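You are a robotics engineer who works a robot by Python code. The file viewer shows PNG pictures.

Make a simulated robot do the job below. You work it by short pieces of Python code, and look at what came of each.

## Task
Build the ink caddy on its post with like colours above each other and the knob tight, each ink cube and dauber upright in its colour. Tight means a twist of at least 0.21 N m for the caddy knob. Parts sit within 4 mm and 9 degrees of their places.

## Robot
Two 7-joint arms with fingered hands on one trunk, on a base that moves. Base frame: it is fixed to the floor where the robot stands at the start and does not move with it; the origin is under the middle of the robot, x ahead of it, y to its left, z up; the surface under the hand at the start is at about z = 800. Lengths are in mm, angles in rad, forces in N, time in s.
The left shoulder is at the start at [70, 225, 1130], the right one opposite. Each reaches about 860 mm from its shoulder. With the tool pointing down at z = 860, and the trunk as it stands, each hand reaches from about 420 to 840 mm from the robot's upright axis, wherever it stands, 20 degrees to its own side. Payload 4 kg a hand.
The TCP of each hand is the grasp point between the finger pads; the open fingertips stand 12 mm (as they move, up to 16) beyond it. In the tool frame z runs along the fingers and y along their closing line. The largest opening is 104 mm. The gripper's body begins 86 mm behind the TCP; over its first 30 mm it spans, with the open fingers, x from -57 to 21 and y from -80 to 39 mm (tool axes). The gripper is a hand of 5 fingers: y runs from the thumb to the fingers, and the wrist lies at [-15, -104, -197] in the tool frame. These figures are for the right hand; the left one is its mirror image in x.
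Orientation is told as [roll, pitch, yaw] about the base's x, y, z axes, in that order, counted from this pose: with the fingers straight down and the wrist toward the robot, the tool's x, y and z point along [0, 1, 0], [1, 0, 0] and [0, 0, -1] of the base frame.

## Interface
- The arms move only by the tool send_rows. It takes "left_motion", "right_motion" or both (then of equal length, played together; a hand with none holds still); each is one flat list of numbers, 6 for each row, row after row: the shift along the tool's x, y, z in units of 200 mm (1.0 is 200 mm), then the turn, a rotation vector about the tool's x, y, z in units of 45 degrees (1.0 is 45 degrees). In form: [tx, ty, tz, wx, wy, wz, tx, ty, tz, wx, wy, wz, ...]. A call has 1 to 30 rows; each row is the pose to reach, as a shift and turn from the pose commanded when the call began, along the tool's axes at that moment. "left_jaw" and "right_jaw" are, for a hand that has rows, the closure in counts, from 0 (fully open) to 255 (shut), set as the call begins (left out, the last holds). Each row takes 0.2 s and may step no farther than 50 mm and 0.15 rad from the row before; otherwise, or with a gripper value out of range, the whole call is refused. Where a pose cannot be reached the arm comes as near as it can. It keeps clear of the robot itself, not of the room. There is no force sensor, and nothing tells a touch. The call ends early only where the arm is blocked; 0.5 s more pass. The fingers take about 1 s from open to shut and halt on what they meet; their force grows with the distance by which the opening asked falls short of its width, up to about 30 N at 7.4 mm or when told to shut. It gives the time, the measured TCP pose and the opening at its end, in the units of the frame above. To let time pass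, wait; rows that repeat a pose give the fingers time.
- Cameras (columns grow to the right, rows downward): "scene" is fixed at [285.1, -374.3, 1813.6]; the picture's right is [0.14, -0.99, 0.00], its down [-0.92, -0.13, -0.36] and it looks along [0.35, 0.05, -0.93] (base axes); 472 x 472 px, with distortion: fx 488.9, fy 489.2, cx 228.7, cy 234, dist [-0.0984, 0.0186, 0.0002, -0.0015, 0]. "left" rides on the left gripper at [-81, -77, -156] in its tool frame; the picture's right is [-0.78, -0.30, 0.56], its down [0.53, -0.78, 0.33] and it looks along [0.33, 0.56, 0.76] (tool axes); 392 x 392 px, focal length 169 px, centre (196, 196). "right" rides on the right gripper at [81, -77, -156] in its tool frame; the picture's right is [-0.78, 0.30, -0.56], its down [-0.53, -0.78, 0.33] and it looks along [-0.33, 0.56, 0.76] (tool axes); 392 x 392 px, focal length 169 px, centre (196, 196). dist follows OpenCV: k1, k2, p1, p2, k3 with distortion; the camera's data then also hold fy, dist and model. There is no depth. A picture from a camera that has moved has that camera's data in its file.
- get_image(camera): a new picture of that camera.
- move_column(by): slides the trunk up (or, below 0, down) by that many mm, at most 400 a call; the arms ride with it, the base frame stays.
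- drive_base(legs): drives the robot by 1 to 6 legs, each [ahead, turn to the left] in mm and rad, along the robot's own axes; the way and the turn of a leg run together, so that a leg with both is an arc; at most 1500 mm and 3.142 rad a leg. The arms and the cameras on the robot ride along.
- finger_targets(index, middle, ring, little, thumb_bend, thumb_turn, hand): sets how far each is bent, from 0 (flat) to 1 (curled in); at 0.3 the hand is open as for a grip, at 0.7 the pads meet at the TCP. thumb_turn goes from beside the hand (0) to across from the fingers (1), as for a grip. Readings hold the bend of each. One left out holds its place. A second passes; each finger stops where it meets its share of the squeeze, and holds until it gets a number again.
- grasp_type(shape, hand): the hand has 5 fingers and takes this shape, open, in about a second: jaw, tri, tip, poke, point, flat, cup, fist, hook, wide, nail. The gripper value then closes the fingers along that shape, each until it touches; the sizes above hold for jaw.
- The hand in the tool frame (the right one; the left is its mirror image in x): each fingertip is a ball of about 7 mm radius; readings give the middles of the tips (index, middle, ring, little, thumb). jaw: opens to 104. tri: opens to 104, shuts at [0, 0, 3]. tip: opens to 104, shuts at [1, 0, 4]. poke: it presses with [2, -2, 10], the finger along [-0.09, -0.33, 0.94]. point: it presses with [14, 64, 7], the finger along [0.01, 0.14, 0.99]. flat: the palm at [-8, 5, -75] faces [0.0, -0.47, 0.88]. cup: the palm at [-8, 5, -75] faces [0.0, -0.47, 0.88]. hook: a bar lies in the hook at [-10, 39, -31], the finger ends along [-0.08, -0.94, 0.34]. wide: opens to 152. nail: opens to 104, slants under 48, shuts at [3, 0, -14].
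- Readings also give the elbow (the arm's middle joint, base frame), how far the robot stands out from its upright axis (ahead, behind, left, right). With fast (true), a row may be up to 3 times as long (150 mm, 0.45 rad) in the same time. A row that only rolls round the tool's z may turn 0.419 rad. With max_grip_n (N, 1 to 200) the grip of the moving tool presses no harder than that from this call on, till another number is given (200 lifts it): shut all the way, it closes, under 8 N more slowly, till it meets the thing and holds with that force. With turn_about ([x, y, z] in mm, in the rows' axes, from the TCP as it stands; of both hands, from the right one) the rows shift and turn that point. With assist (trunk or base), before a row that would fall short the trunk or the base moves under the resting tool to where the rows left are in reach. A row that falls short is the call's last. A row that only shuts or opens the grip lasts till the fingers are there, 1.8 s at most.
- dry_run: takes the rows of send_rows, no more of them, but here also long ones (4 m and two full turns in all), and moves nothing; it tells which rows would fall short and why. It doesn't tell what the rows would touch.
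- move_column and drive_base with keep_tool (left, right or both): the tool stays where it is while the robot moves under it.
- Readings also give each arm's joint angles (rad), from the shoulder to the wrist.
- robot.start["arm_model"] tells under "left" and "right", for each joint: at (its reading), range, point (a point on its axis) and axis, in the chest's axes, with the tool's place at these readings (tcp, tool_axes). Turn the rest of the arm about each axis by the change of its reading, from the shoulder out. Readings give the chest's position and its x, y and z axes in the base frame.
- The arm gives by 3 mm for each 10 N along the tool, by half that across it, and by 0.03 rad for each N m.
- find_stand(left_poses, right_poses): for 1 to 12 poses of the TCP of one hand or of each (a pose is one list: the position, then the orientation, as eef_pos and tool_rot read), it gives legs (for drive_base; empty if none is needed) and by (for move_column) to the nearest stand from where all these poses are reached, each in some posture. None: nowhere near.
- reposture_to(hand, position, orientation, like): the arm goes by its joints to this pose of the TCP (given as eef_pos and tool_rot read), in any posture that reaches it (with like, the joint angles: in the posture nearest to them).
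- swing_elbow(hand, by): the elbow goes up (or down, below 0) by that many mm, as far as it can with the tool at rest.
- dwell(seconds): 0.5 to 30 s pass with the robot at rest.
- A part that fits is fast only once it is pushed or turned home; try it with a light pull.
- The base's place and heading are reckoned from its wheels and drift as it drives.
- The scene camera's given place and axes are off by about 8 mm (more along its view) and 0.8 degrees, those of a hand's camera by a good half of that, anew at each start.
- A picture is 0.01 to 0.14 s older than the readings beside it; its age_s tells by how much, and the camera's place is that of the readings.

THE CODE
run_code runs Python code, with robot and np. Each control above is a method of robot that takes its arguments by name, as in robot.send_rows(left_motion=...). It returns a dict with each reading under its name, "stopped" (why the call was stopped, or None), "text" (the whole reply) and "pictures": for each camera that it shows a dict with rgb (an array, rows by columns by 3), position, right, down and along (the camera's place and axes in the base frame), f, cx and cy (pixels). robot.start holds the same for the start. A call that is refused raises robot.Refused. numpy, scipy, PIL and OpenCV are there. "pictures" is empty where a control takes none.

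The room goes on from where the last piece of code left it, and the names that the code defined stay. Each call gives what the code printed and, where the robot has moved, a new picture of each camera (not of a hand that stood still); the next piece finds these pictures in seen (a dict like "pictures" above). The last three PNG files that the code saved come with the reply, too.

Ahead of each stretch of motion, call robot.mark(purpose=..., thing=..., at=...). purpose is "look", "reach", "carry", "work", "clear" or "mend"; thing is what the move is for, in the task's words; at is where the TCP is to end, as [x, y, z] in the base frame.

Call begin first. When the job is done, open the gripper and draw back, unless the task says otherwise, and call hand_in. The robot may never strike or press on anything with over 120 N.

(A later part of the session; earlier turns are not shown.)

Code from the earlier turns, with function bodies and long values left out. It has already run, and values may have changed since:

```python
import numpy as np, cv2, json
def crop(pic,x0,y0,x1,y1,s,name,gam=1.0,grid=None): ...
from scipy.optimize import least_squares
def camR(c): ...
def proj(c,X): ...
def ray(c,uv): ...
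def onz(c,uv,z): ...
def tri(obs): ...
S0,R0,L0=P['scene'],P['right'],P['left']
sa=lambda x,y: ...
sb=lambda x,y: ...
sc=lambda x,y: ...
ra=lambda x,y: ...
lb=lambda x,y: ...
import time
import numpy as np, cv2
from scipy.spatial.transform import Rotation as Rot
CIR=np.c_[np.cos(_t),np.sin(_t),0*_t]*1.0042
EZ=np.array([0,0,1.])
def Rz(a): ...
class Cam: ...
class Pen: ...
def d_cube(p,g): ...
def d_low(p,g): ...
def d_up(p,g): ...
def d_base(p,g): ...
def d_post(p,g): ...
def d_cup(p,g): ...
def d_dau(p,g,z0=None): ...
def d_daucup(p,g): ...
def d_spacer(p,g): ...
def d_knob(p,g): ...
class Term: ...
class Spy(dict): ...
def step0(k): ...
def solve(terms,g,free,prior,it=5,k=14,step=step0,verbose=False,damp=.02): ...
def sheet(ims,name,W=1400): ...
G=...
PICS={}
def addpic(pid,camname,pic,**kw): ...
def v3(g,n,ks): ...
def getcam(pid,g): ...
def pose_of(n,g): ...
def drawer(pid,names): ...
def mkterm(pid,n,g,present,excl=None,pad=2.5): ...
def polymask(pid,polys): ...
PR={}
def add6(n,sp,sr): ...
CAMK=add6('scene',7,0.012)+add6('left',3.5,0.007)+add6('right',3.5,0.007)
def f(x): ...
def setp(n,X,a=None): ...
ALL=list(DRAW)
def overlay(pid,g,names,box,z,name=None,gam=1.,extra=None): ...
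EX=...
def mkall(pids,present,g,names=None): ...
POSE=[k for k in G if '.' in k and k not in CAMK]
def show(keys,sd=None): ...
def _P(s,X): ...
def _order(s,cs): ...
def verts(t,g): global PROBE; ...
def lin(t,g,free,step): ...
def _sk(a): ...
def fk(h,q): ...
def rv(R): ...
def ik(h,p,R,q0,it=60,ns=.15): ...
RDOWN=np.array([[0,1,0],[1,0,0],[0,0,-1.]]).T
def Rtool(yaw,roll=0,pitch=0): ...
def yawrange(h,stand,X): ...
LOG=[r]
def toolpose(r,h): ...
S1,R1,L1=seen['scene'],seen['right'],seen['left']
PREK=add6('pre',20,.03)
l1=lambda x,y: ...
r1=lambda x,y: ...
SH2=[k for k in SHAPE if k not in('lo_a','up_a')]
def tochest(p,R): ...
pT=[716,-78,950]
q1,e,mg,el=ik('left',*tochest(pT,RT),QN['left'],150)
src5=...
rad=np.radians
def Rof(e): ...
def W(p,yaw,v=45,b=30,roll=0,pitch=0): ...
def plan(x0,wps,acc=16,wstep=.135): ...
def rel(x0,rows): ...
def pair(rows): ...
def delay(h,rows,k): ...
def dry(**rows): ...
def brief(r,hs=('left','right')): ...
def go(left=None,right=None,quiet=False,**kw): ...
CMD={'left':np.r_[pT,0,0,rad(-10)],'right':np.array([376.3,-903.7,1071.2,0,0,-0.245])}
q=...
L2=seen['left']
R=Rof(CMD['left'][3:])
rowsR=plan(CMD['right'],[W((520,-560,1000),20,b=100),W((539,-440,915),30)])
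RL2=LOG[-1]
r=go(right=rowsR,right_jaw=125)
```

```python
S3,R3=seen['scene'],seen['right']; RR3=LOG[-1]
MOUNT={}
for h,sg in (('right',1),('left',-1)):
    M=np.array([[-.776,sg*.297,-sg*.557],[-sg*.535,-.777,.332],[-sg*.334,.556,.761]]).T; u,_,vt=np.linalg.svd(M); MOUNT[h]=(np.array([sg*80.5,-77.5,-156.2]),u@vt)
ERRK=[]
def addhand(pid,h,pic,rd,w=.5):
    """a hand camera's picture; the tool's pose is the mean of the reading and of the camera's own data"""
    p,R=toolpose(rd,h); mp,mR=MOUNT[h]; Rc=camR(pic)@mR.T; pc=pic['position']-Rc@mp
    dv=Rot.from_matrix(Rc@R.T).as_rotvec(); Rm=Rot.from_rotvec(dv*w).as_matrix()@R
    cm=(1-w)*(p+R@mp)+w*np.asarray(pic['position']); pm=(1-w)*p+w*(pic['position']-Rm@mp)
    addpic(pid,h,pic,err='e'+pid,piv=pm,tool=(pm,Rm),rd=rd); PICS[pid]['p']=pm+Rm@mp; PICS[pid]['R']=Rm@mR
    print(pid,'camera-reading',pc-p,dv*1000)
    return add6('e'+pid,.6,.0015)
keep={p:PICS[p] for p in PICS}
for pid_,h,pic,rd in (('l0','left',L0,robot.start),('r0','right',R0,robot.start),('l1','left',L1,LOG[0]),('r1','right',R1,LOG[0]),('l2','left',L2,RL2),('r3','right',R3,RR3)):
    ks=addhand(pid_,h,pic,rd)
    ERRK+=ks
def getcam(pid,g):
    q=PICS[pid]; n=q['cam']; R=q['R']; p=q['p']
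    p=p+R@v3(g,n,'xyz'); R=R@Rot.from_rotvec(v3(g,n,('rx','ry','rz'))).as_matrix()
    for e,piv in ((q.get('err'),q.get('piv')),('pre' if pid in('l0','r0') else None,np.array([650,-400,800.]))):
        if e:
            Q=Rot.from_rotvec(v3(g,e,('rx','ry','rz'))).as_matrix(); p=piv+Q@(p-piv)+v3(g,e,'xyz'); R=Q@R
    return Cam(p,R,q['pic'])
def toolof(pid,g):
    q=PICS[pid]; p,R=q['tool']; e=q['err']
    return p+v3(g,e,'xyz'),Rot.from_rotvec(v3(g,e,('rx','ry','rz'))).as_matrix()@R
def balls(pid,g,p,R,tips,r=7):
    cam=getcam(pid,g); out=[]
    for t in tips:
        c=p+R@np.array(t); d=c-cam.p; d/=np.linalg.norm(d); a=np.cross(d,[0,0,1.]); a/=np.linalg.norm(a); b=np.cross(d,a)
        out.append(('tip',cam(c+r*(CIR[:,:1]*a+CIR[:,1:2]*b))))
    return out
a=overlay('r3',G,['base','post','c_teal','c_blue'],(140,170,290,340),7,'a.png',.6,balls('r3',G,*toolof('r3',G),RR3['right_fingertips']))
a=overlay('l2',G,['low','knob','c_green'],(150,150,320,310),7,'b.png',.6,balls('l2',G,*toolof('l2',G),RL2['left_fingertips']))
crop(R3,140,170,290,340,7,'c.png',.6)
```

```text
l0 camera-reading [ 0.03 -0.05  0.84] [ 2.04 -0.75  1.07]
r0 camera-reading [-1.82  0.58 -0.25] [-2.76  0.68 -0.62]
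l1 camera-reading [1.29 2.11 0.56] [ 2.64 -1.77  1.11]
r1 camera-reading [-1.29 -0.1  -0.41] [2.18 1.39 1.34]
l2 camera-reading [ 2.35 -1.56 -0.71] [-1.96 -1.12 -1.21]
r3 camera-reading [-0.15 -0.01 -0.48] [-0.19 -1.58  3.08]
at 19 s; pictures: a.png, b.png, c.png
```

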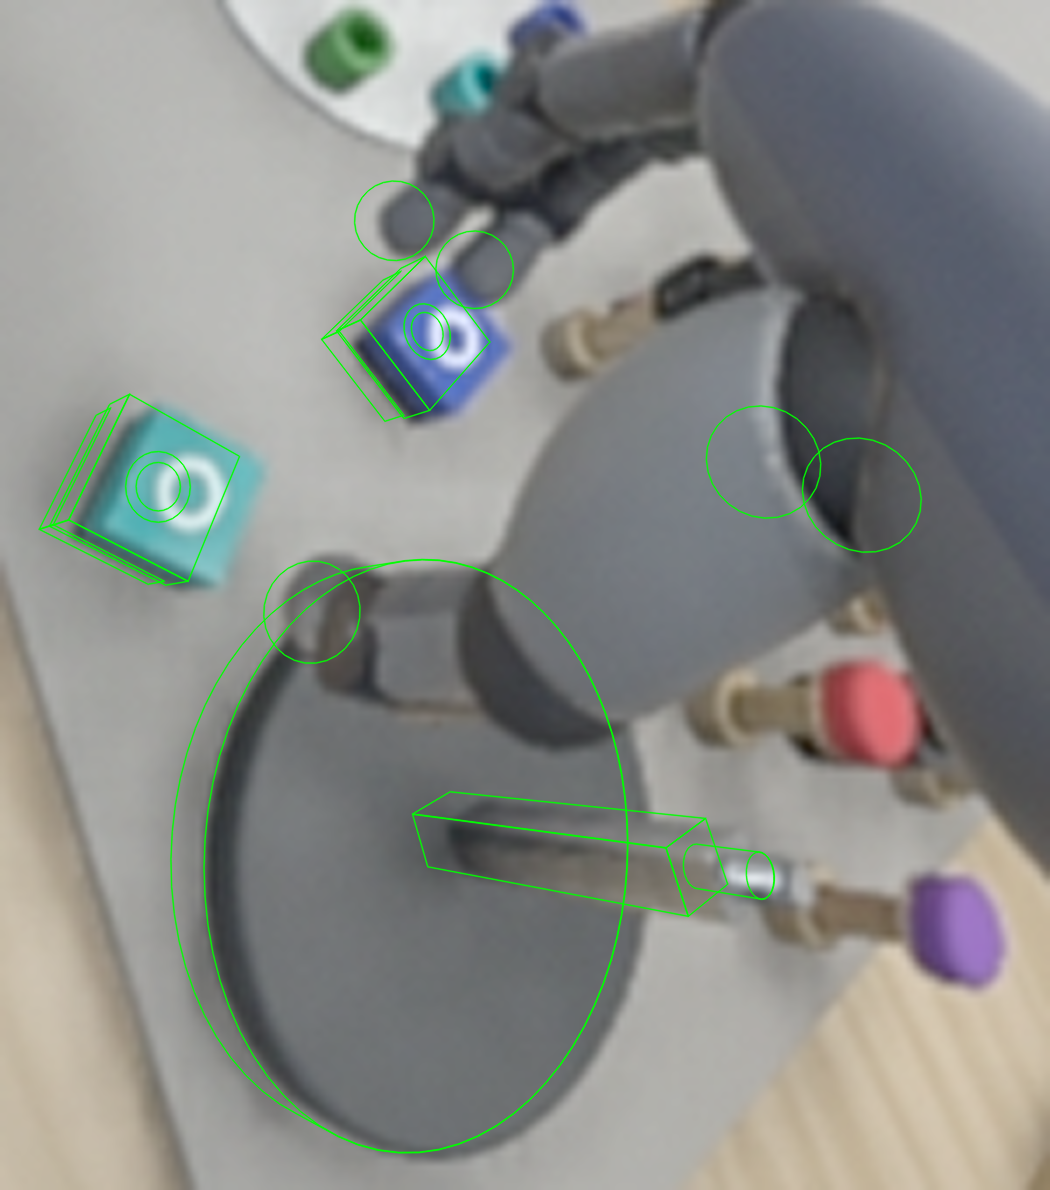

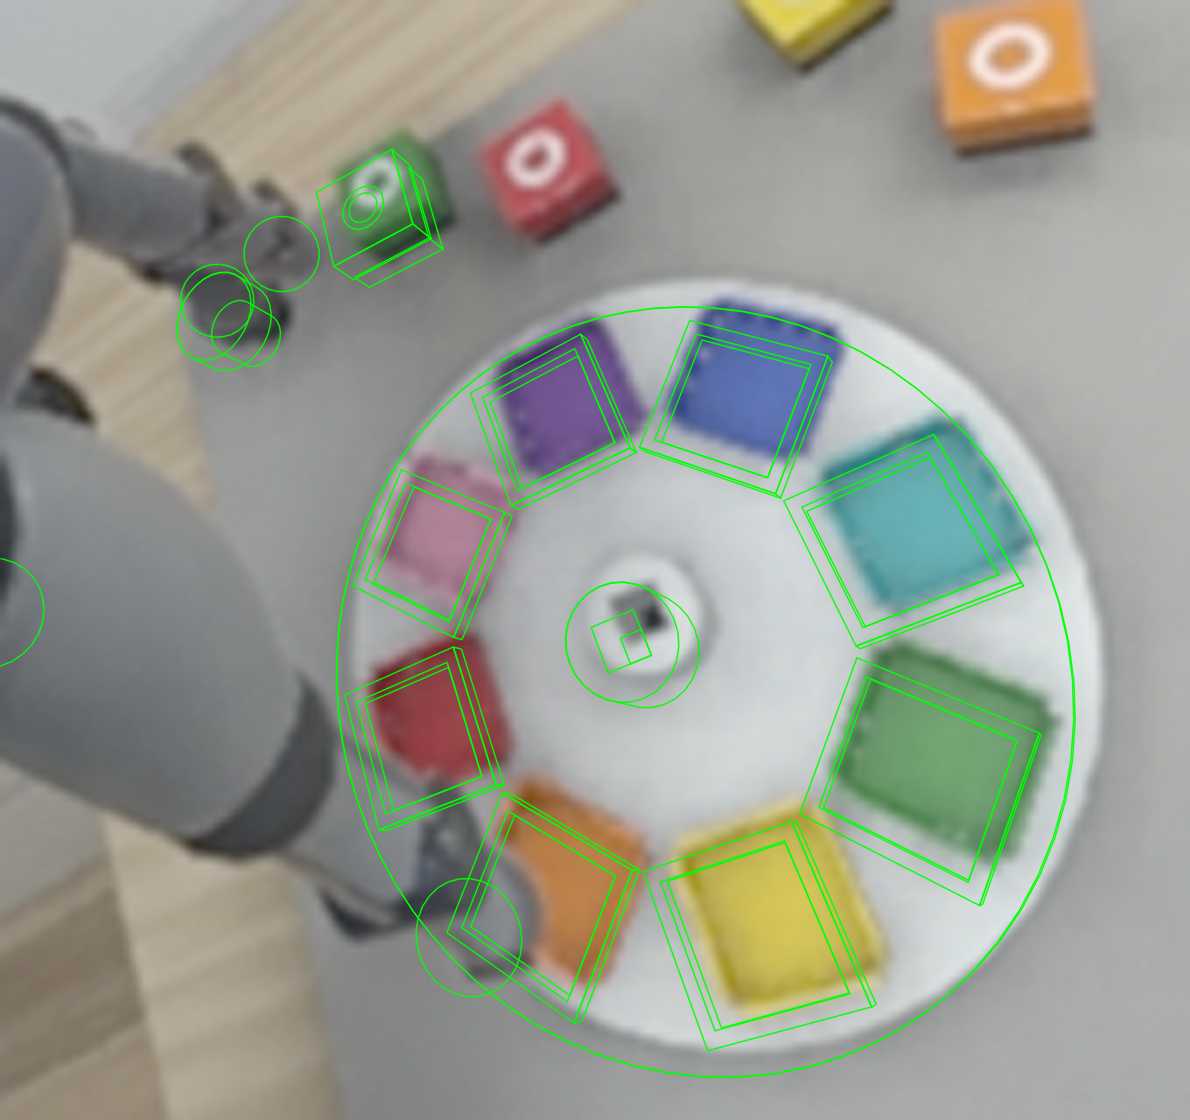

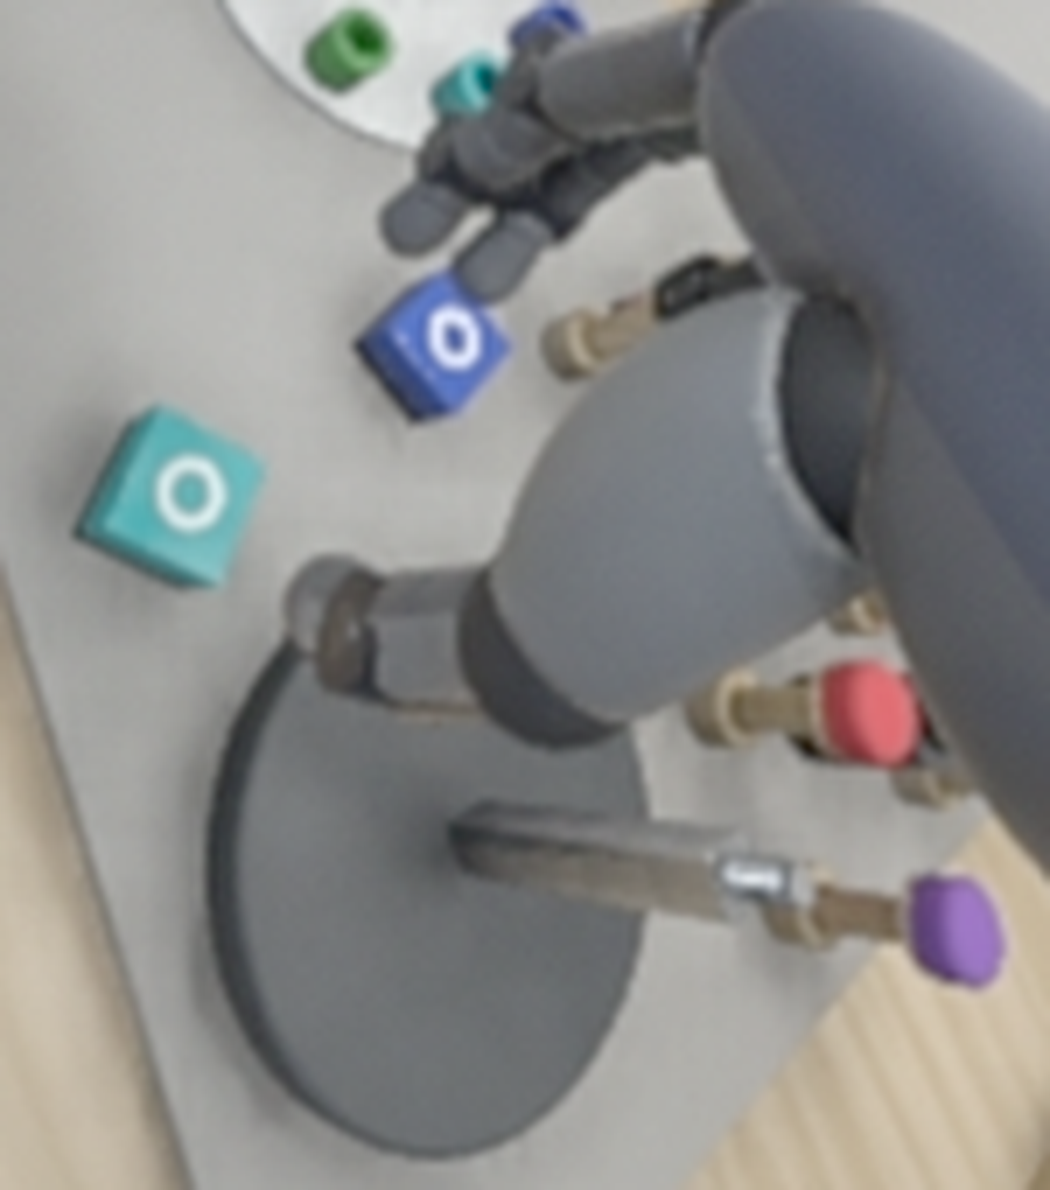

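```python
src6=r'''
def shifted(draw,d): return lambda g:[(l,uv+d) for l,uv in draw(g)]
def coarse(t,g,img,excl=None,rng=7):
    """best shift of the drawn thing in the picture, by how much of the picture its faces explain"""
    A,n=t.design(g); A=A[:,:n]; Q,_=np.linalg.qr(A[:,A.sum(0)>1.5]); yy,xx=np.nonzero(t.M); yy=yy+t.box[1]; xx=xx+t.box[0]
    I=img.astype(float); H,Wd=I.shape[:2]; C=np.zeros((2*rng+1,2*rng+1))
    for a in range(-rng,rng+1):
        for b in range(-rng,rng+1):
            y=I[np.clip(yy+a,0,H-1),np.clip(xx+b,0,Wd-1)]; e=y-Q@(Q.T@y); C[a+rng,b+rng]=(e**2).sum()/((y-y.mean(0))**2).sum()
    a,b=np.unravel_index(C.argmin(),C.shape); d=np.array([b-rng,a-rng],float)
    if 0<a<2*rng and 0<b<2*rng:
        d[0]+=.5*(C[a,b-1]-C[a,b+1])/(C[a,b-1]+C[a,b+1]-2*C[a,b]); d[1]+=.5*(C[a-1,b]-C[a+1,b])/(C[a-1,b]+C[a+1,b]-2*C[a,b])
    return d,C.min()
def refpt(n,g):
    o,R=pose_of(n,g); return o+EZ*{'c':18,'d':45,'l':8,'u':12,'b':16,'s':30,'k':20}[n[0]]
class PTerm:
    """point readings as a term"""
    ok=True; rms=0
    def __init__(s,f,name=''): s.f=f; s.name=name
    def reweight(s,g,k): pass
_lin0=lin
def lin(t,g,free,step):
    if not isinstance(t,PTerm): return _lin0(t,g,free,step)
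    sp=Spy(g); r=t.f(sp); ks=[k for k in free if k in sp.used]; J=np.zeros((len(r),len(ks)))
    for i,k in enumerate(ks):
        h=step(k)*.01; v=g[k]; g[k]=v+h; J[:,i]=(t.f(g)-r)/h; g[k]=v
    w=1/np.sqrt(1+(r/3)**2)
    return ks,J*w[:,None],r*w
def ptobs(pid,n,uv,sg=.3): return PTerm(lambda g:(getcam(pid,g)(refpt(n,g))[0]-uv)/sg,pid+':'+n)
def tipobs(pid,tip,uv,sg=.8):
    def f(g):
        p,R=toolof(pid,g); return (getcam(pid,g)(p+R@np.array(tip))[0]-uv)/sg
    return PTerm(f,pid+':tip')
'''
open('vis4.py','w').write(src6); exec(src6)
r3=lambda x,y:np.array([140+x/7,170+y/7]); l2=lambda x,y:np.array([150+x/7,150+y/7])
EX['r3']=polymask('r3',[[r3(365,230),r3(410,150),r3(490,90),r3(510,20),r3(700,-20),(250,160),(392,230),(392,392),(330,392),r3(1050,930),r3(940,760),r3(870,610),r3(660,720),r3(560,770),r3(440,730),r3(320,710),r3(270,610),r3(310,540),r3(480,550),r3(560,400),r3(650,290),r3(760,230),r3(720,180),r3(620,200),r3(540,270),r3(500,320),r3(440,290)]])
EX['l2']=polymask('l2',[[(0,230),(130,160),l2(0,80),l2(210,130),l2(340,230),l2(300,360),l2(220,370),l2(60,290),l2(120,420),l2(260,560),l2(350,720),l2(480,770),l2(555,900),l2(520,1000),l2(330,960),l2(160,860),(100,392),(0,392)]])
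EX['s2']=polymask('s1',[[(0,150),(80,120),(132,112),(135,140),(120,150),(130,170),(108,198),(90,195),(0,230)]])
VIS={'s0':ALL,'r0':[n for n in ALL if n not in('spacer','d_green','d_red','d_purple')],'l0':['low','up','knob']+['c_'+c for c in('green','red','yellow','purple','orange')],
 'l1':[n for n in ALL if n not in('knob','c_purple')],'r1':['base','spacer']+['d_'+c for c in('blue','pink','green','red','purple')],
 'l2':['low','up']+['c_'+c for c in('green','red','yellow','purple','orange')],'r3':['low','up','knob','base','d_purple','d_red']+['c_'+c for c in('green','red','yellow','purple','orange','blue','teal')],'s1':['base']}
PT=[]
for p in VIS:
    out=[]
    for n in VIS[p]:
        if n=='post': continue
        t=mkterm(p,n,G,ALL,EX.get(p))
        if t is None or not t.ok: continue
        d,c=coarse(t,G,PICS[p]['img'],rng=6 if p in('l2','r3') else 4); out.append('%s %s %.2f'%(n,d.round(1),c))
        if c<.3: PT.append(ptobs(p,n,getcam(p,G)(refpt(n,G))[0]+d))
    print(p,'; '.join(out))
TIPT=[tipobs('r3',RR3['right_fingertips'][0],r3(412,222)),tipobs('r3',RR3['right_fingertips'][1],r3(488,268)),tipobs('r3',RR3['right_fingertips'][4],r3(332,603)),tipobs('l2',RL2['left_fingertips'][4],l2(487,922),1.)]
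XY=[k for k in POSE if not k.endswith('.a')]
sd=solve(PT+TIPT,G,['z0']+XY+CAMK+PREK+ERRK,PR,it=15,damp=1e-5)
show(['z0']+XY,sd);show(CAMK+PREK,sd);show(ERRK,sd)
print([(t.name,t.f(G).round(1).tolist()) for t in PT+TIPT if np.abs(t.f(G)).max()>1.5 or 'tip' in t.name])
```

```text
s0 low [0. 0.] 0.13; up [0.  0.1] 0.06; base [-0.1  0. ] 0.12; spacer [0.  0.1] 0.05; knob [0.  0.2] 0.13; c_red [-0.  0.] 0.09; d_red [0.  0.1] 0.10; c_orange [-0.  0.] 0.06; d_orange [-0.1  0.2] 0.20; c_yellow [-0.  0.] 0.05; d_yellow [-0.  0.] 0.09; c_green [0.  0.1] 0.19; d_green [-0.   0.2] 0.25; c_teal [ 0.1 -0.2] 0.07; d_teal [0.1 0.1] 0.06; c_blue [0.  0.1] 0.07; d_blue [-0.1  0.2] 0.17; c_purple [-0.   0.1] 0.09; d_purple [-0.   0.1] 0.15; c_pink [-0.  0.] 0.04; d_pink [-0.1  0. ] 0.12
r0 low [ 0.2 -0.4] 0.09; up [ 0.  -0.2] 0.08; base [-0.2  0. ] 0.12; knob [ 0.1 -0.3] 0.12; c_red [-0.1 -0.2] 0.11; c_orange [ 0.2 -0.3] 0.07; d_orange [-0.1 -0.3] 0.12; c_yellow [ 0.2 -0.2] 0.11; d_yellow [ 0.2 -0.2] 0.10; c_green [-0.1 -0.3] 0.12; c_teal [ 0.  -0.3] 0.08; d_teal [-0.1 -0.1] 0.09; c_blue [ 0.1 -0.2] 0.06; d_blue [ 0.1 -0.1] 0.14; c_purple [-0.1 -0.2] 0.19; c_pink [-0.  -0.1] 0.08; d_pink [ 0.  -0.2] 0.10
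l0 low [ 0.3 -0.2] 0.12; up [0.3 0.1] 0.07; knob [0.9 0.5] 0.20; c_green [0.3 0.1] 0.23; c_red [0.2 0. ] 0.15; c_yellow [0.2 0.2] 0.09; c_purple [0.3 0.2] 0.19; c_orange [ 0.2 -0. ] 0.04
l1 low [ 0.7 -0.2] 0.05; up [ 0.6 -0. ] 0.14; base [ 1.5 -0.1] 0.25; spacer [0.9 0. ] 0.05; c_red [ 0.5 -0.1] 0.09; d_red [0.9 0.1] 0.14; c_orange [ 0.7 -0. ] 0.07; d_orange [0.9 0.1] 0.18; c_yellow [0.7 0. ] 0.05; d_yellow [ 0.7 -0.1] 0.06; c_green [0.8 0.1] 0.06; d_green [1.  0.4] 0.28; c_teal [ 1. -0.] 0.08; d_teal [ 0.8 -0.1] 0.19; c_blue [ 0.8 -0.2] 0.11; d_blue [0.8 0.2] 0.19; d_purple [1.  0.2] 0.23; c_pink [ 0.6 -0.1] 0.04; d_pink [0.5 0.1] 0.12
r1 base [0.6 0.1] 0.18; spacer [ 0.8 -0.3] 0.07; d_blue [0.8 0.2] 0.17; d_pink [ 0.7 -0.1] 0.05; d_green [0.7 0.2] 0.21; d_red [ 0.8 -0. ] 0.10; d_purple [ 0.7 -0.2] 0.10
l2 low [ 3.2 -4. ] 0.17; up [ 5. -6.] 0.14; c_green [ 2.1 -3.3] 0.25; c_red [ 2.3 -3.6] 0.19; c_yellow [ 2.8 -4.2] 0.07; c_purple [ 3.4 -4.5] 0.23; c_orange [ 3.5 -4.8] 0.10
r3 low [3.5 1.2] 0.12; up [3.3 0.9] 0.12; knob [2.7 0.7] 0.19; base [3.7 1. ] 0.31; d_purple [3.9 1.2] 0.26; d_red [4.  1.1] 0.12; c_green [2.7 0.7] 0.19; c_red [2.8 0.7] 0.12; c_yellow [2.9 0.8] 0.10; c_purple [2.7 0.7] 0.17; c_orange [3.1 0.8] 0.05; c_blue [3.8 1. ] 0.06; c_teal [4.6 1. ] 0.15
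s1 base [-0.1  0.1] 0.15
z0 805.18±1.38, low.x 718.05±1.05, low.y -86.71±1.00, up.x 704.81±0.95, up.y -343.58±0.82, c_green.x 875.36±1.37, c_green.y -98.41±1.15, c_red.x 839.99±1.26, c_red.y -140.18±1.05, c_yellow.x 825.88±1.19, c_yellow.y -224.94±0.95, c_purple.x 830.73±1.21, c_purple.y -275.84±0.93, c_orange.x 767.60±1.06, c_orange.y -237.01±0.88, c_blue.x 624.85±0.91, c_blue.y -452.81±0.73, c_teal.x 538.57±0.83, c_teal.y -442.96±0.70, c_pink.x 713.12±1.07, c_pink.y -497.49±0.85, d_orange.x 750.15±1.12, d_orange.y -500.61±0.87, d_blue.x 736.69±1.10, d_blue.y -555.11±0.84, d_pink.x 723.24±1.10, d_pink.y -609.33±0.84, d_teal.x 677.74±0.99, d_teal.y -482.13±0.82, d_yellow.x 664.08±0.99, d_yellow.y -536.43±0.82, d_green.x 708.91±1.12, d_green.y -664.05±0.86, d_red.x 650.25±0.96, d_red.y -591.14±0.77, d_purple.x 636.53±0.97, d_purple.y -645.43±0.79, spacer.x 683.95±1.06, spacer.y -622.21±0.83, knob.x 881.72±1.48, knob.y -37.03±1.31, base.x 553.83±0.86, base.y -546.71±0.75
scene.x -1.38±4.01, scene.y 3.82±4.96, scene.z 8.32±1.80, scene.rx -0.54±0.27, scene.ry -0.11±0.21, scene.rz -0.20±0.14, left.x -2.37±0.94, left.y -0.95±1.02, left.z -2.35±1.23, left.rx -0.18±0.14, left.ry 0.28±0.13, left.rz 0.07±0.11, right.x -4.41±0.67, right.y 0.04±0.71, right.z -3.56±1.31, right.rx 0.20±0.12, right.ry 0.12±0.12, right.rz 0.34±0.09, pre.x 2.01±0.90, pre.y -0.52±0.79, pre.z 0.03±0.29, pre.rx -0.00±0.03, pre.ry -0.00±0.03, pre.rz -0.11±0.12
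el0.x -0.14±0.56, el0.y -0.03±0.56, el0.z 0.06±0.56, el0.rx 0.01±0.08, el0.ry 0.00±0.08, el0.rz -0.01±0.08, er0.x 0.15±0.56, er0.y 0.02±0.56, er0.z 0.11±0.54, er0.rx -0.02±0.07, er0.ry -0.02±0.07, er0.rz -0.01±0.07, el1.x -0.17±0.53, el1.y -0.54±0.53, el1.z 0.04±0.56, el1.rx -0.03±0.08, el1.ry 0.00±0.08, el1.rz 0.01±0.07, er1.x 0.08±0.56, er1.y 0.17±0.55, er1.z -0.02±0.56, er1.rx 0.01±0.08, er1.ry -0.02±0.08, er1.rz 0.02±0.07, el2.x 0.03±0.53, el2.y 0.28±0.53, el2.z -0.19±0.52, el2.rx 0.02±0.08, el2.ry 0.02±0.08, el2.rz 0.00±0.08, er3.x 0.06±0.52, er3.y 0.08±0.51, er3.z -0.01±0.53, er3.rx -0.00±0.07, er3.ry 0.01±0.08, er3.rz -0.02±0.07
[('r3:tip', [-0.5, -0.1]), ('r3:tip', [0.1, 0.3]), ('r3:tip', [0.2, 0.8]), ('l2:tip', [-1.3, -0.1])]
at 19 s; pictures: none, as the robot has not moved
```

```python
PR['z0']=(802,8)
def mkvis(pids,g,present=None):
    T=[]
    for p in pids: T+=mkall([p],present or ALL,g,VIS[p])
    return T
t0=time.time()
for k in ('lo_R','lo_r','up_R','up_r','ba_R','po_z','st_z','da_z'): G[k]*=.99
T=mkvis(list(VIS),G)
sd=solve(T+TIPT,G,SH2+POSE+CAMK+PREK+ERRK,PR,it=3,verbose=True,damp=.001); print(time.time()-t0)
T=mkvis(list(VIS),G)
sd=solve(T+TIPT,G,SH2+POSE+CAMK+PREK+ERRK,PR,it=3,verbose=True,damp=.001); print(time.time()-t0)
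show(SH2,sd);show(POSE,sd);show(CAMK+PREK,sd);show(ERRK)
print([(t.name,t.f(G).round(1).tolist()) for t in TIPT])
a=overlay('r3',G,['base','post','c_teal','c_blue','d_red','d_purple'],(140,170,290,340),7,'a.png',.6,balls('r3',G,*toolof('r3',G),RR3['right_fingertips']))
a=overlay('l2',G,['low','c_green','c_red','c_orange'],(150,150,320,310),7,'b.png',.6,balls('l2',G,*toolof('l2',G),RL2['left_fingertips']))
```

```text
rms 8.43 step 4.37
rms 8.12 step 3.24
rms 8.07 step 1.16
60.326133489608765
rms 7.96 step 1.45
rms 8.03 step 0.82
rms 8.05 step 1.0
108.57523965835571
z0 807.01±1.26, cu_h 14.86±0.03, cu_hb 14.37±0.05, cu_zb 8.23±0.19, cu_z 20.85±0.09, cu_r1 7.64±0.05, cu_r0 5.09±0.05, lo_t 4.19±0.11, lo_R 92.19±0.13, lo_r 66.23±0.09, lo_ho 18.37±0.04, lo_hi 15.72±0.04, lo_w 4.96±0.08, hub_r 14.03±0.05, lo_hz 19.88±0.14, hole_h 5.78±0.05, up_t 4.45±0.09, up_R 72.24±0.10, up_r 58.09±0.08, so_ro 10.18±0.02, so_ri 6.27±0.03, so_z 22.05±0.09, up_hz 15.87±0.13, ba_R 59.54±0.09, ba_t 15.72±0.14, po_h 5.69±0.04, po_z 96.45±0.24, st_r 3.38±0.07, st_z 110.57±0.21, cp_ro 10.92±0.06, cp_ri 6.65±0.15, cp_z 13.00±0.17, da_r 5.35±0.07, da_R 11.85±0.03, da_z0 46.48±0.17, da_z 58.63±0.15, sp_ro 13.04±0.07, sp_ri 8.31±0.12, sp_z 43.32±0.25, kn_r 9.58±0.21, kn_R 15.41±0.14, kn_z0 14.04±0.44, kn_z 25.30±0.30, sig_scene 0.54±0.01, sig_left 0.72±0.01, sig_right 0.67±0.01
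low.x 717.03±0.85, low.y -86.64±0.83, low.a 75.68±0.07, up.x 703.71±0.77, up.y -343.63±0.65, up.a 72.34±0.07, c_green.x 874.04±0.99, c_green.y -98.97±0.89, c_green.a -17.62±0.54, c_red.x 838.61±0.94, c_red.y -140.61±0.84, c_red.a -13.19±0.46, c_yellow.x 824.52±0.90, c_yellow.y -224.93±0.78, c_yellow.a -8.02±0.42, c_purple.x 829.67±0.90, c_purple.y -275.85±0.75, c_purple.a -27.07±0.44, c_orange.x 766.48±0.84, c_orange.y -237.04±0.73, c_orange.a -38.25±0.27, c_blue.x 623.93±0.71, c_blue.y -452.45±0.60, c_blue.a 6.96±0.33, c_teal.x 537.86±0.66, c_teal.y -442.60±0.58, c_teal.a 29.80±0.26, c_pink.x 711.84±0.79, c_pink.y -497.26±0.63, c_pink.a -15.29±0.49, d_orange.x 749.08±0.83, d_orange.y -500.53±0.65, d_blue.x 735.47±0.83, d_blue.y -554.45±0.65, d_pink.x 721.57±0.83, d_pink.y -608.81±0.65, d_teal.x 676.71±0.76, d_teal.y -481.75±0.62, d_yellow.x 662.83±0.76, d_yellow.y -536.02±0.62, d_green.x 708.06±0.84, d_green.y -663.17±0.66, d_red.x 649.20±0.76, d_red.y -590.46±0.62, d_purple.x 635.45±0.76, d_purple.y -644.75±0.63, spacer.x 682.51±0.80, spacer.y -621.43±0.64, knob.x 881.05±1.04, knob.y -37.42±0.97, base.x 553.46±0.68, base.y -546.39±0.59, post.a -18.05±0.65
scene.x 2.17±1.02, scene.y 3.21±1.00, scene.z 9.21±1.22, scene.rx -0.58±0.04, scene.ry -0.30±0.05, scene.rz -0.24±0.08, left.x -2.06±0.76, left.y -1.25±0.64, left.z -2.53±1.07, left.rx -0.28±0.07, left.ry 0.30±0.06, left.rz 0.08±0.07, right.x -4.48±0.54, right.y -0.33±0.54, right.z -4.53±1.11, right.rx 0.18±0.06, right.ry 0.13±0.06, right.rz 0.29±0.07, pre.x 1.47±0.63, pre.y -0.43±0.64, pre.z 0.31±0.27, pre.rx 0.00±0.03, pre.ry 0.02±0.03, pre.rz -0.20±0.07
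el0.x -0.03, el0.y -0.19, el0.z 0.85, el0.rx -0.02, el0.ry 0.06, el0.rz 0.07, er0.x 0.02, er0.y 0.20, er0.z 0.45, er0.rx -0.05, er0.ry 0.02, er0.rz -0.06, el1.x -0.50, el1.y -0.31, el1.z -0.49, el1.rx 0.07, el1.ry -0.07, el1.rz -0.01, er1.x 0.29, er1.y -0.02, er1.z -0.52, er1.rx 0.02, er1.ry -0.08, er1.rz 0.11, el2.x 0.19, el2.y 0.22, el2.z -0.47, el2.rx -0.07, el2.ry 0.02, el2.rz -0.05, er3.x 0.02, er3.y 0.13, er3.z 0.23, er3.rx -0.01, er3.ry 0.03, er3.rz -0.06
[('r3:tip', [-0.5, 0.2]), ('r3:tip', [0.0, 0.5]), ('r3:tip', [0.3, 0.7]), ('l2:tip', [-1.7, -0.3])]
at 19 s; pictures: a.png, b.png
```

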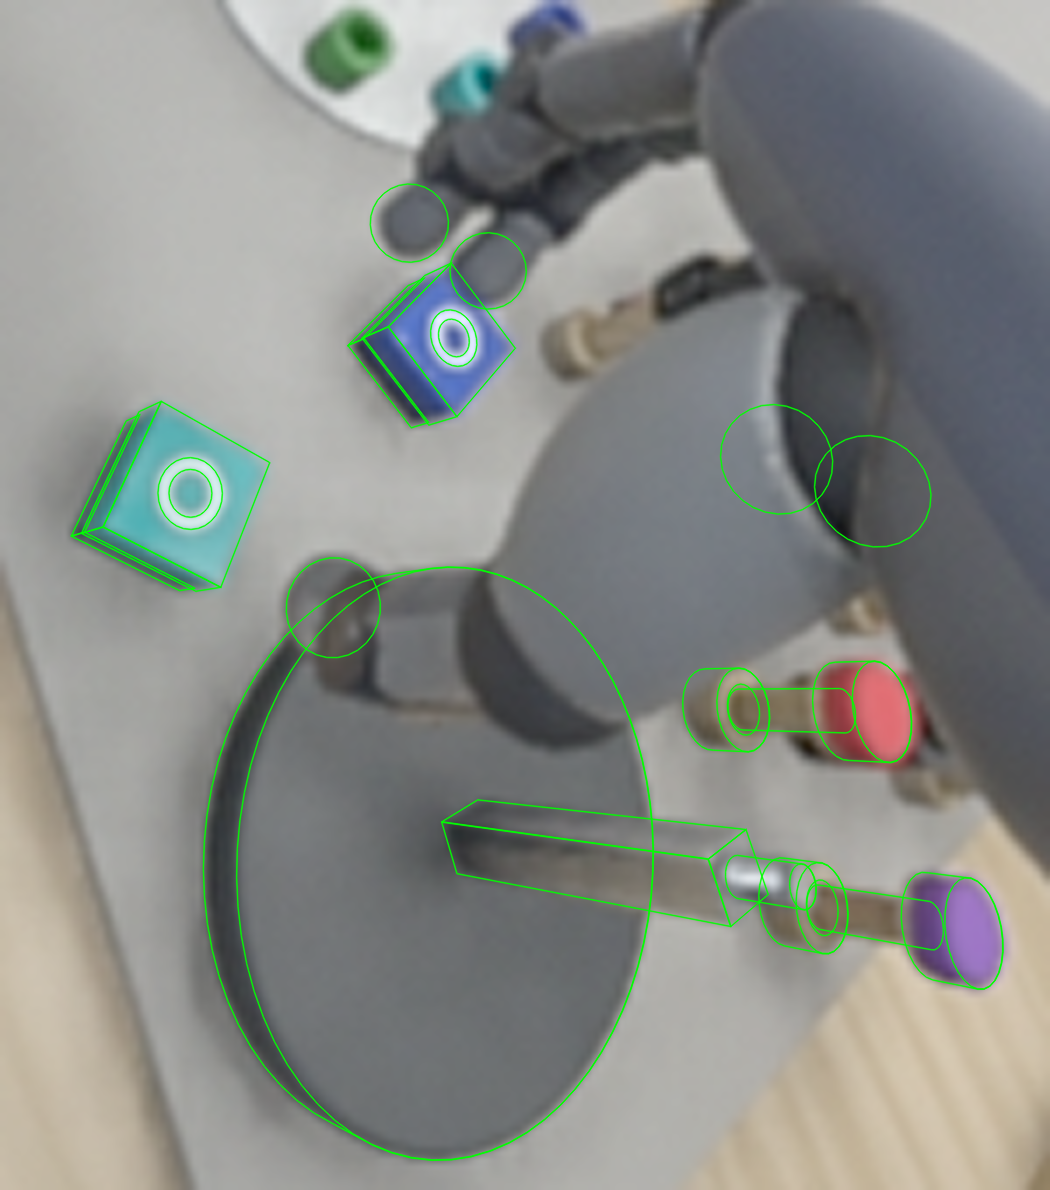

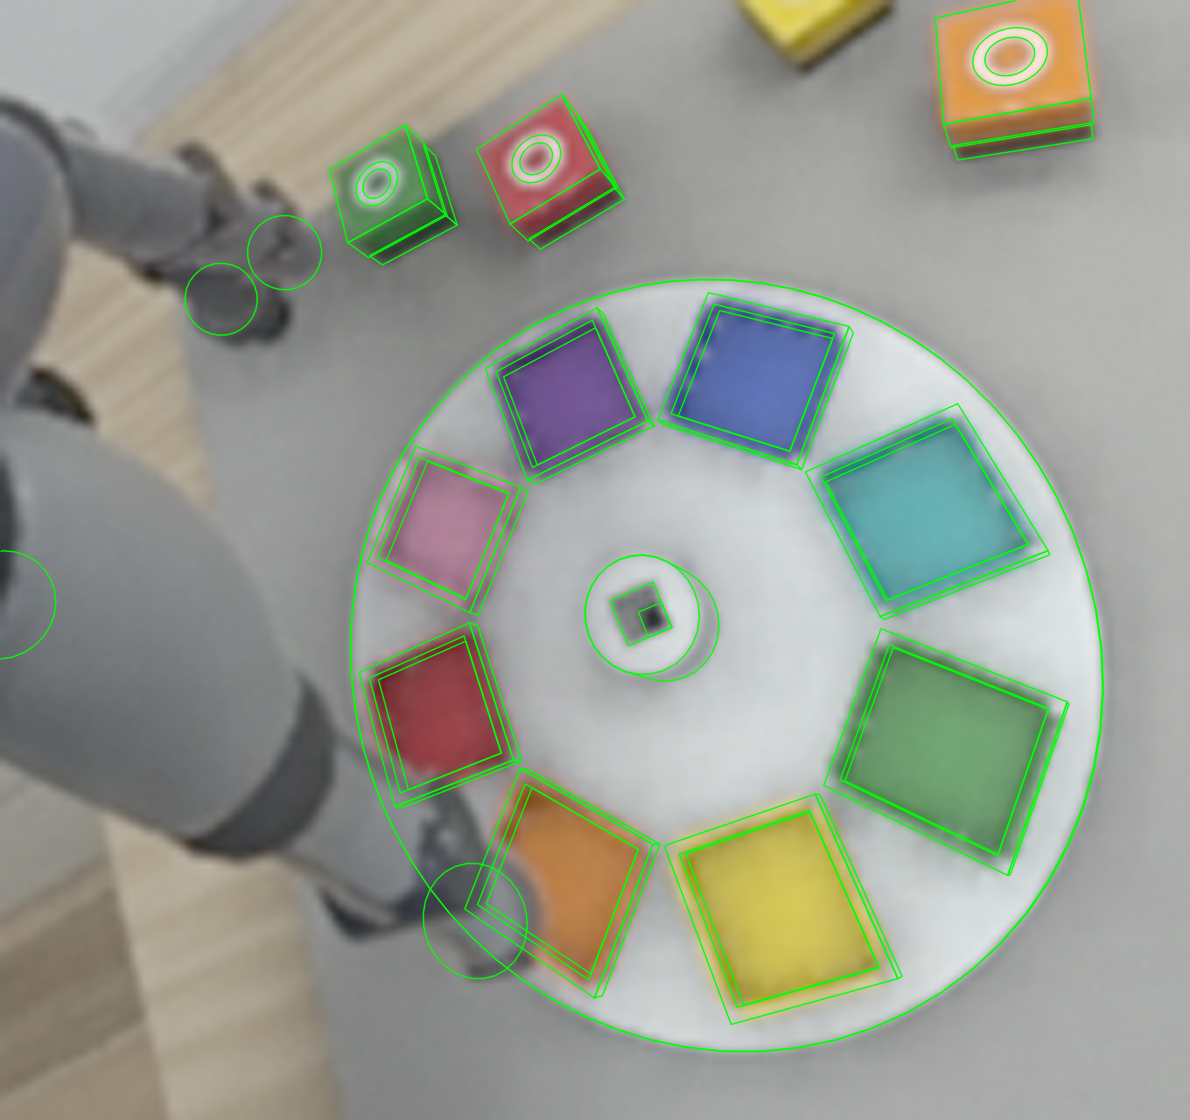

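```python
Z0=G['z0']
def grasp_xy(h,n,yaw,dy=0.):
    off=Rtool(rad(yaw))@np.array([-.5 if h=='right' else .5,dy,0]); return np.array([G[n+'.x'],G[n+'.y']])-off[:2]
pl=grasp_xy('left','low',-10,.7); pr=grasp_xy('right','c_teal',29.8)-[0,.8]
rl=plan(CMD['left'],[W((*pl,Z0+70),-10,b=25),W((*pl,Z0+18.5),-10,v=22)])
rr=plan(CMD['right'],[W((*pr,Z0+60),29.8,b=20),W((*pr,Z0+18),29.8,v=22)])
print(len(rl),len(rr),dry(left=rl,right=rr))
robot.mark(purpose='reach',thing='lower tray hub and teal ink cube',at=[*map(float,pl),Z0+18.5])
r=go(left=rl,right=rr,left_jaw=140); RD4=r
```

```text
6 5 every row is in reach
left fingertips at the last pose, as now bent (base frame): [[772.0, -105.0, 823.0], [776.0, -88.0, 822.0], [714.0, -61.0, 880.0], [715.0, -49.0, 886.0], [657.0, -77.0, 823.0]]
right fingertips at the last pose, as now bent (base frame): [[561.0, -418.0, 821.0], [570.0, -433.0, 821.0], [543.0, -467.0, 880.0], [548.0, -477.0, 887.0], [507.0, -458.0, 822.0]]
t 20.5 stopped: None chest z 1130.5
  left [716.6, -86.2, 825.9] err [0.35 0.82 0.39] rot err mrad [-3. -3.  1.] gap 45.1 bend [0.54, 0.53, 0.95, 0.96, 0.52, 1.0] 
     tips [[-8.6, 28.8, 3.7], [9.6, 29.4, 2.8], [0.5, -29.6, 2.1]] q [0.637, 1.356, -0.866, 1.951, 0.88, -0.93, 0.794]
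  right [534.9, -440.3, 824.5] err [-2.71  2.67 -0.51] rot err mrad [-2.  4.  3.] gap 51.9 bend [0.5, 0.5, 0.95, 0.96, 0.51, 1.0] 
     tips [[8.4, 32.7, 4.6], [-9.7, 33.2, 3.9], [-0.2, -34.4, 2.8]] q [0.853, 0.511, -1.194, 2.157, 0.641, -1.363, 0.651]
at 20 s; pictures: scene, right, left
```

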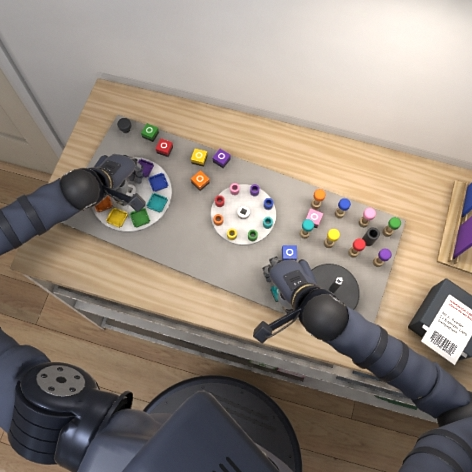

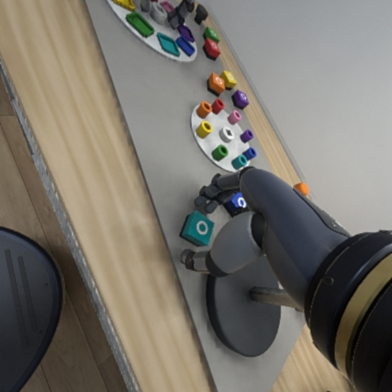

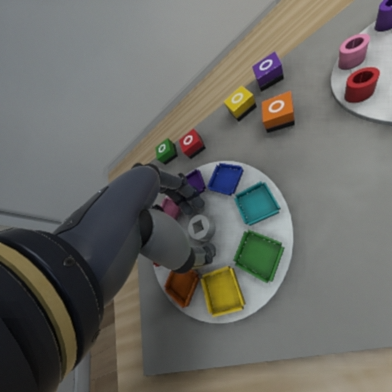

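```python
import re
S4,R4,L4=seen['scene'],seen['right'],seen['left']
def synccmd(h,rd,n=10):
    rng=np.random.default_rng(1); D=[]
    for i in range(n):
        d=rng.uniform(-1,1,3)*[70,70,0]+[0,0,-rng.uniform(20,220)]
        t=robot.dry_run(**{h+'_motion':[*map(float,d/200),0,0,0]})['text']
        if not t.startswith('every row'): continue
        D.append((d,np.array(json.loads(re.search(h+r' fingertips.*?(\[\[.*?\]\])',t).group(1)))))
    tips=np.array(rd[h+'_fingertips'])
    s=least_squares(lambda x:np.concatenate([(((tips+d)@Rof(x[3:]).T+x[:3])-F)[[0,1,4]].ravel() for d,F in D]),CMD[h],x_scale=[1,1,1,.003,.003,.003])
    print(h,len(D),'cmd diff',(s.x-CMD[h])*[1,1,1,1000,1000,1000],'rms',np.sqrt(np.mean(s.fun**2)).round(2)); return s.x
xs={h:synccmd(h,RD4,16) for h in ('left','right')}
EK4=addhand('l4','left',L4,RD4)+addhand('r4','right',R4,RD4); ERRK+=EK4
a=overlay('r4',G,['base','post','c_teal','c_blue'],(165,165,300,320),7,'a.png',.6,balls('r4',G,*toolof('r4',G),RD4['right_fingertips']))
a=overlay('l4',G,['low'],(140,150,300,330),6,'b.png',.6,balls('l4',G,*toolof('l4',G),RD4['left_fingertips']))
a=overlay('r4',G,['low'],(110,0,220,70),10,'c.png',.6,balls('r4',G,*toolof('l4',G),RD4['left_fingertips']))
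```

```text
left 16 cmd diff [-0.11 -0.49 -0.1  -0.37  0.96  0.72] rms 0.36
right 16 cmd diff [-0.94  1.88  0.39  1.01 -1.68  1.48] rms 0.42
l4 camera-reading [ 2.3   0.86 -0.99] [ 0.76 -1.87 -0.93]
r4 camera-reading [0.33 1.27 0.5 ] [-0.08  0.55  1.78]
at 20 s; pictures: scene, a.png, b.png, c.png
```

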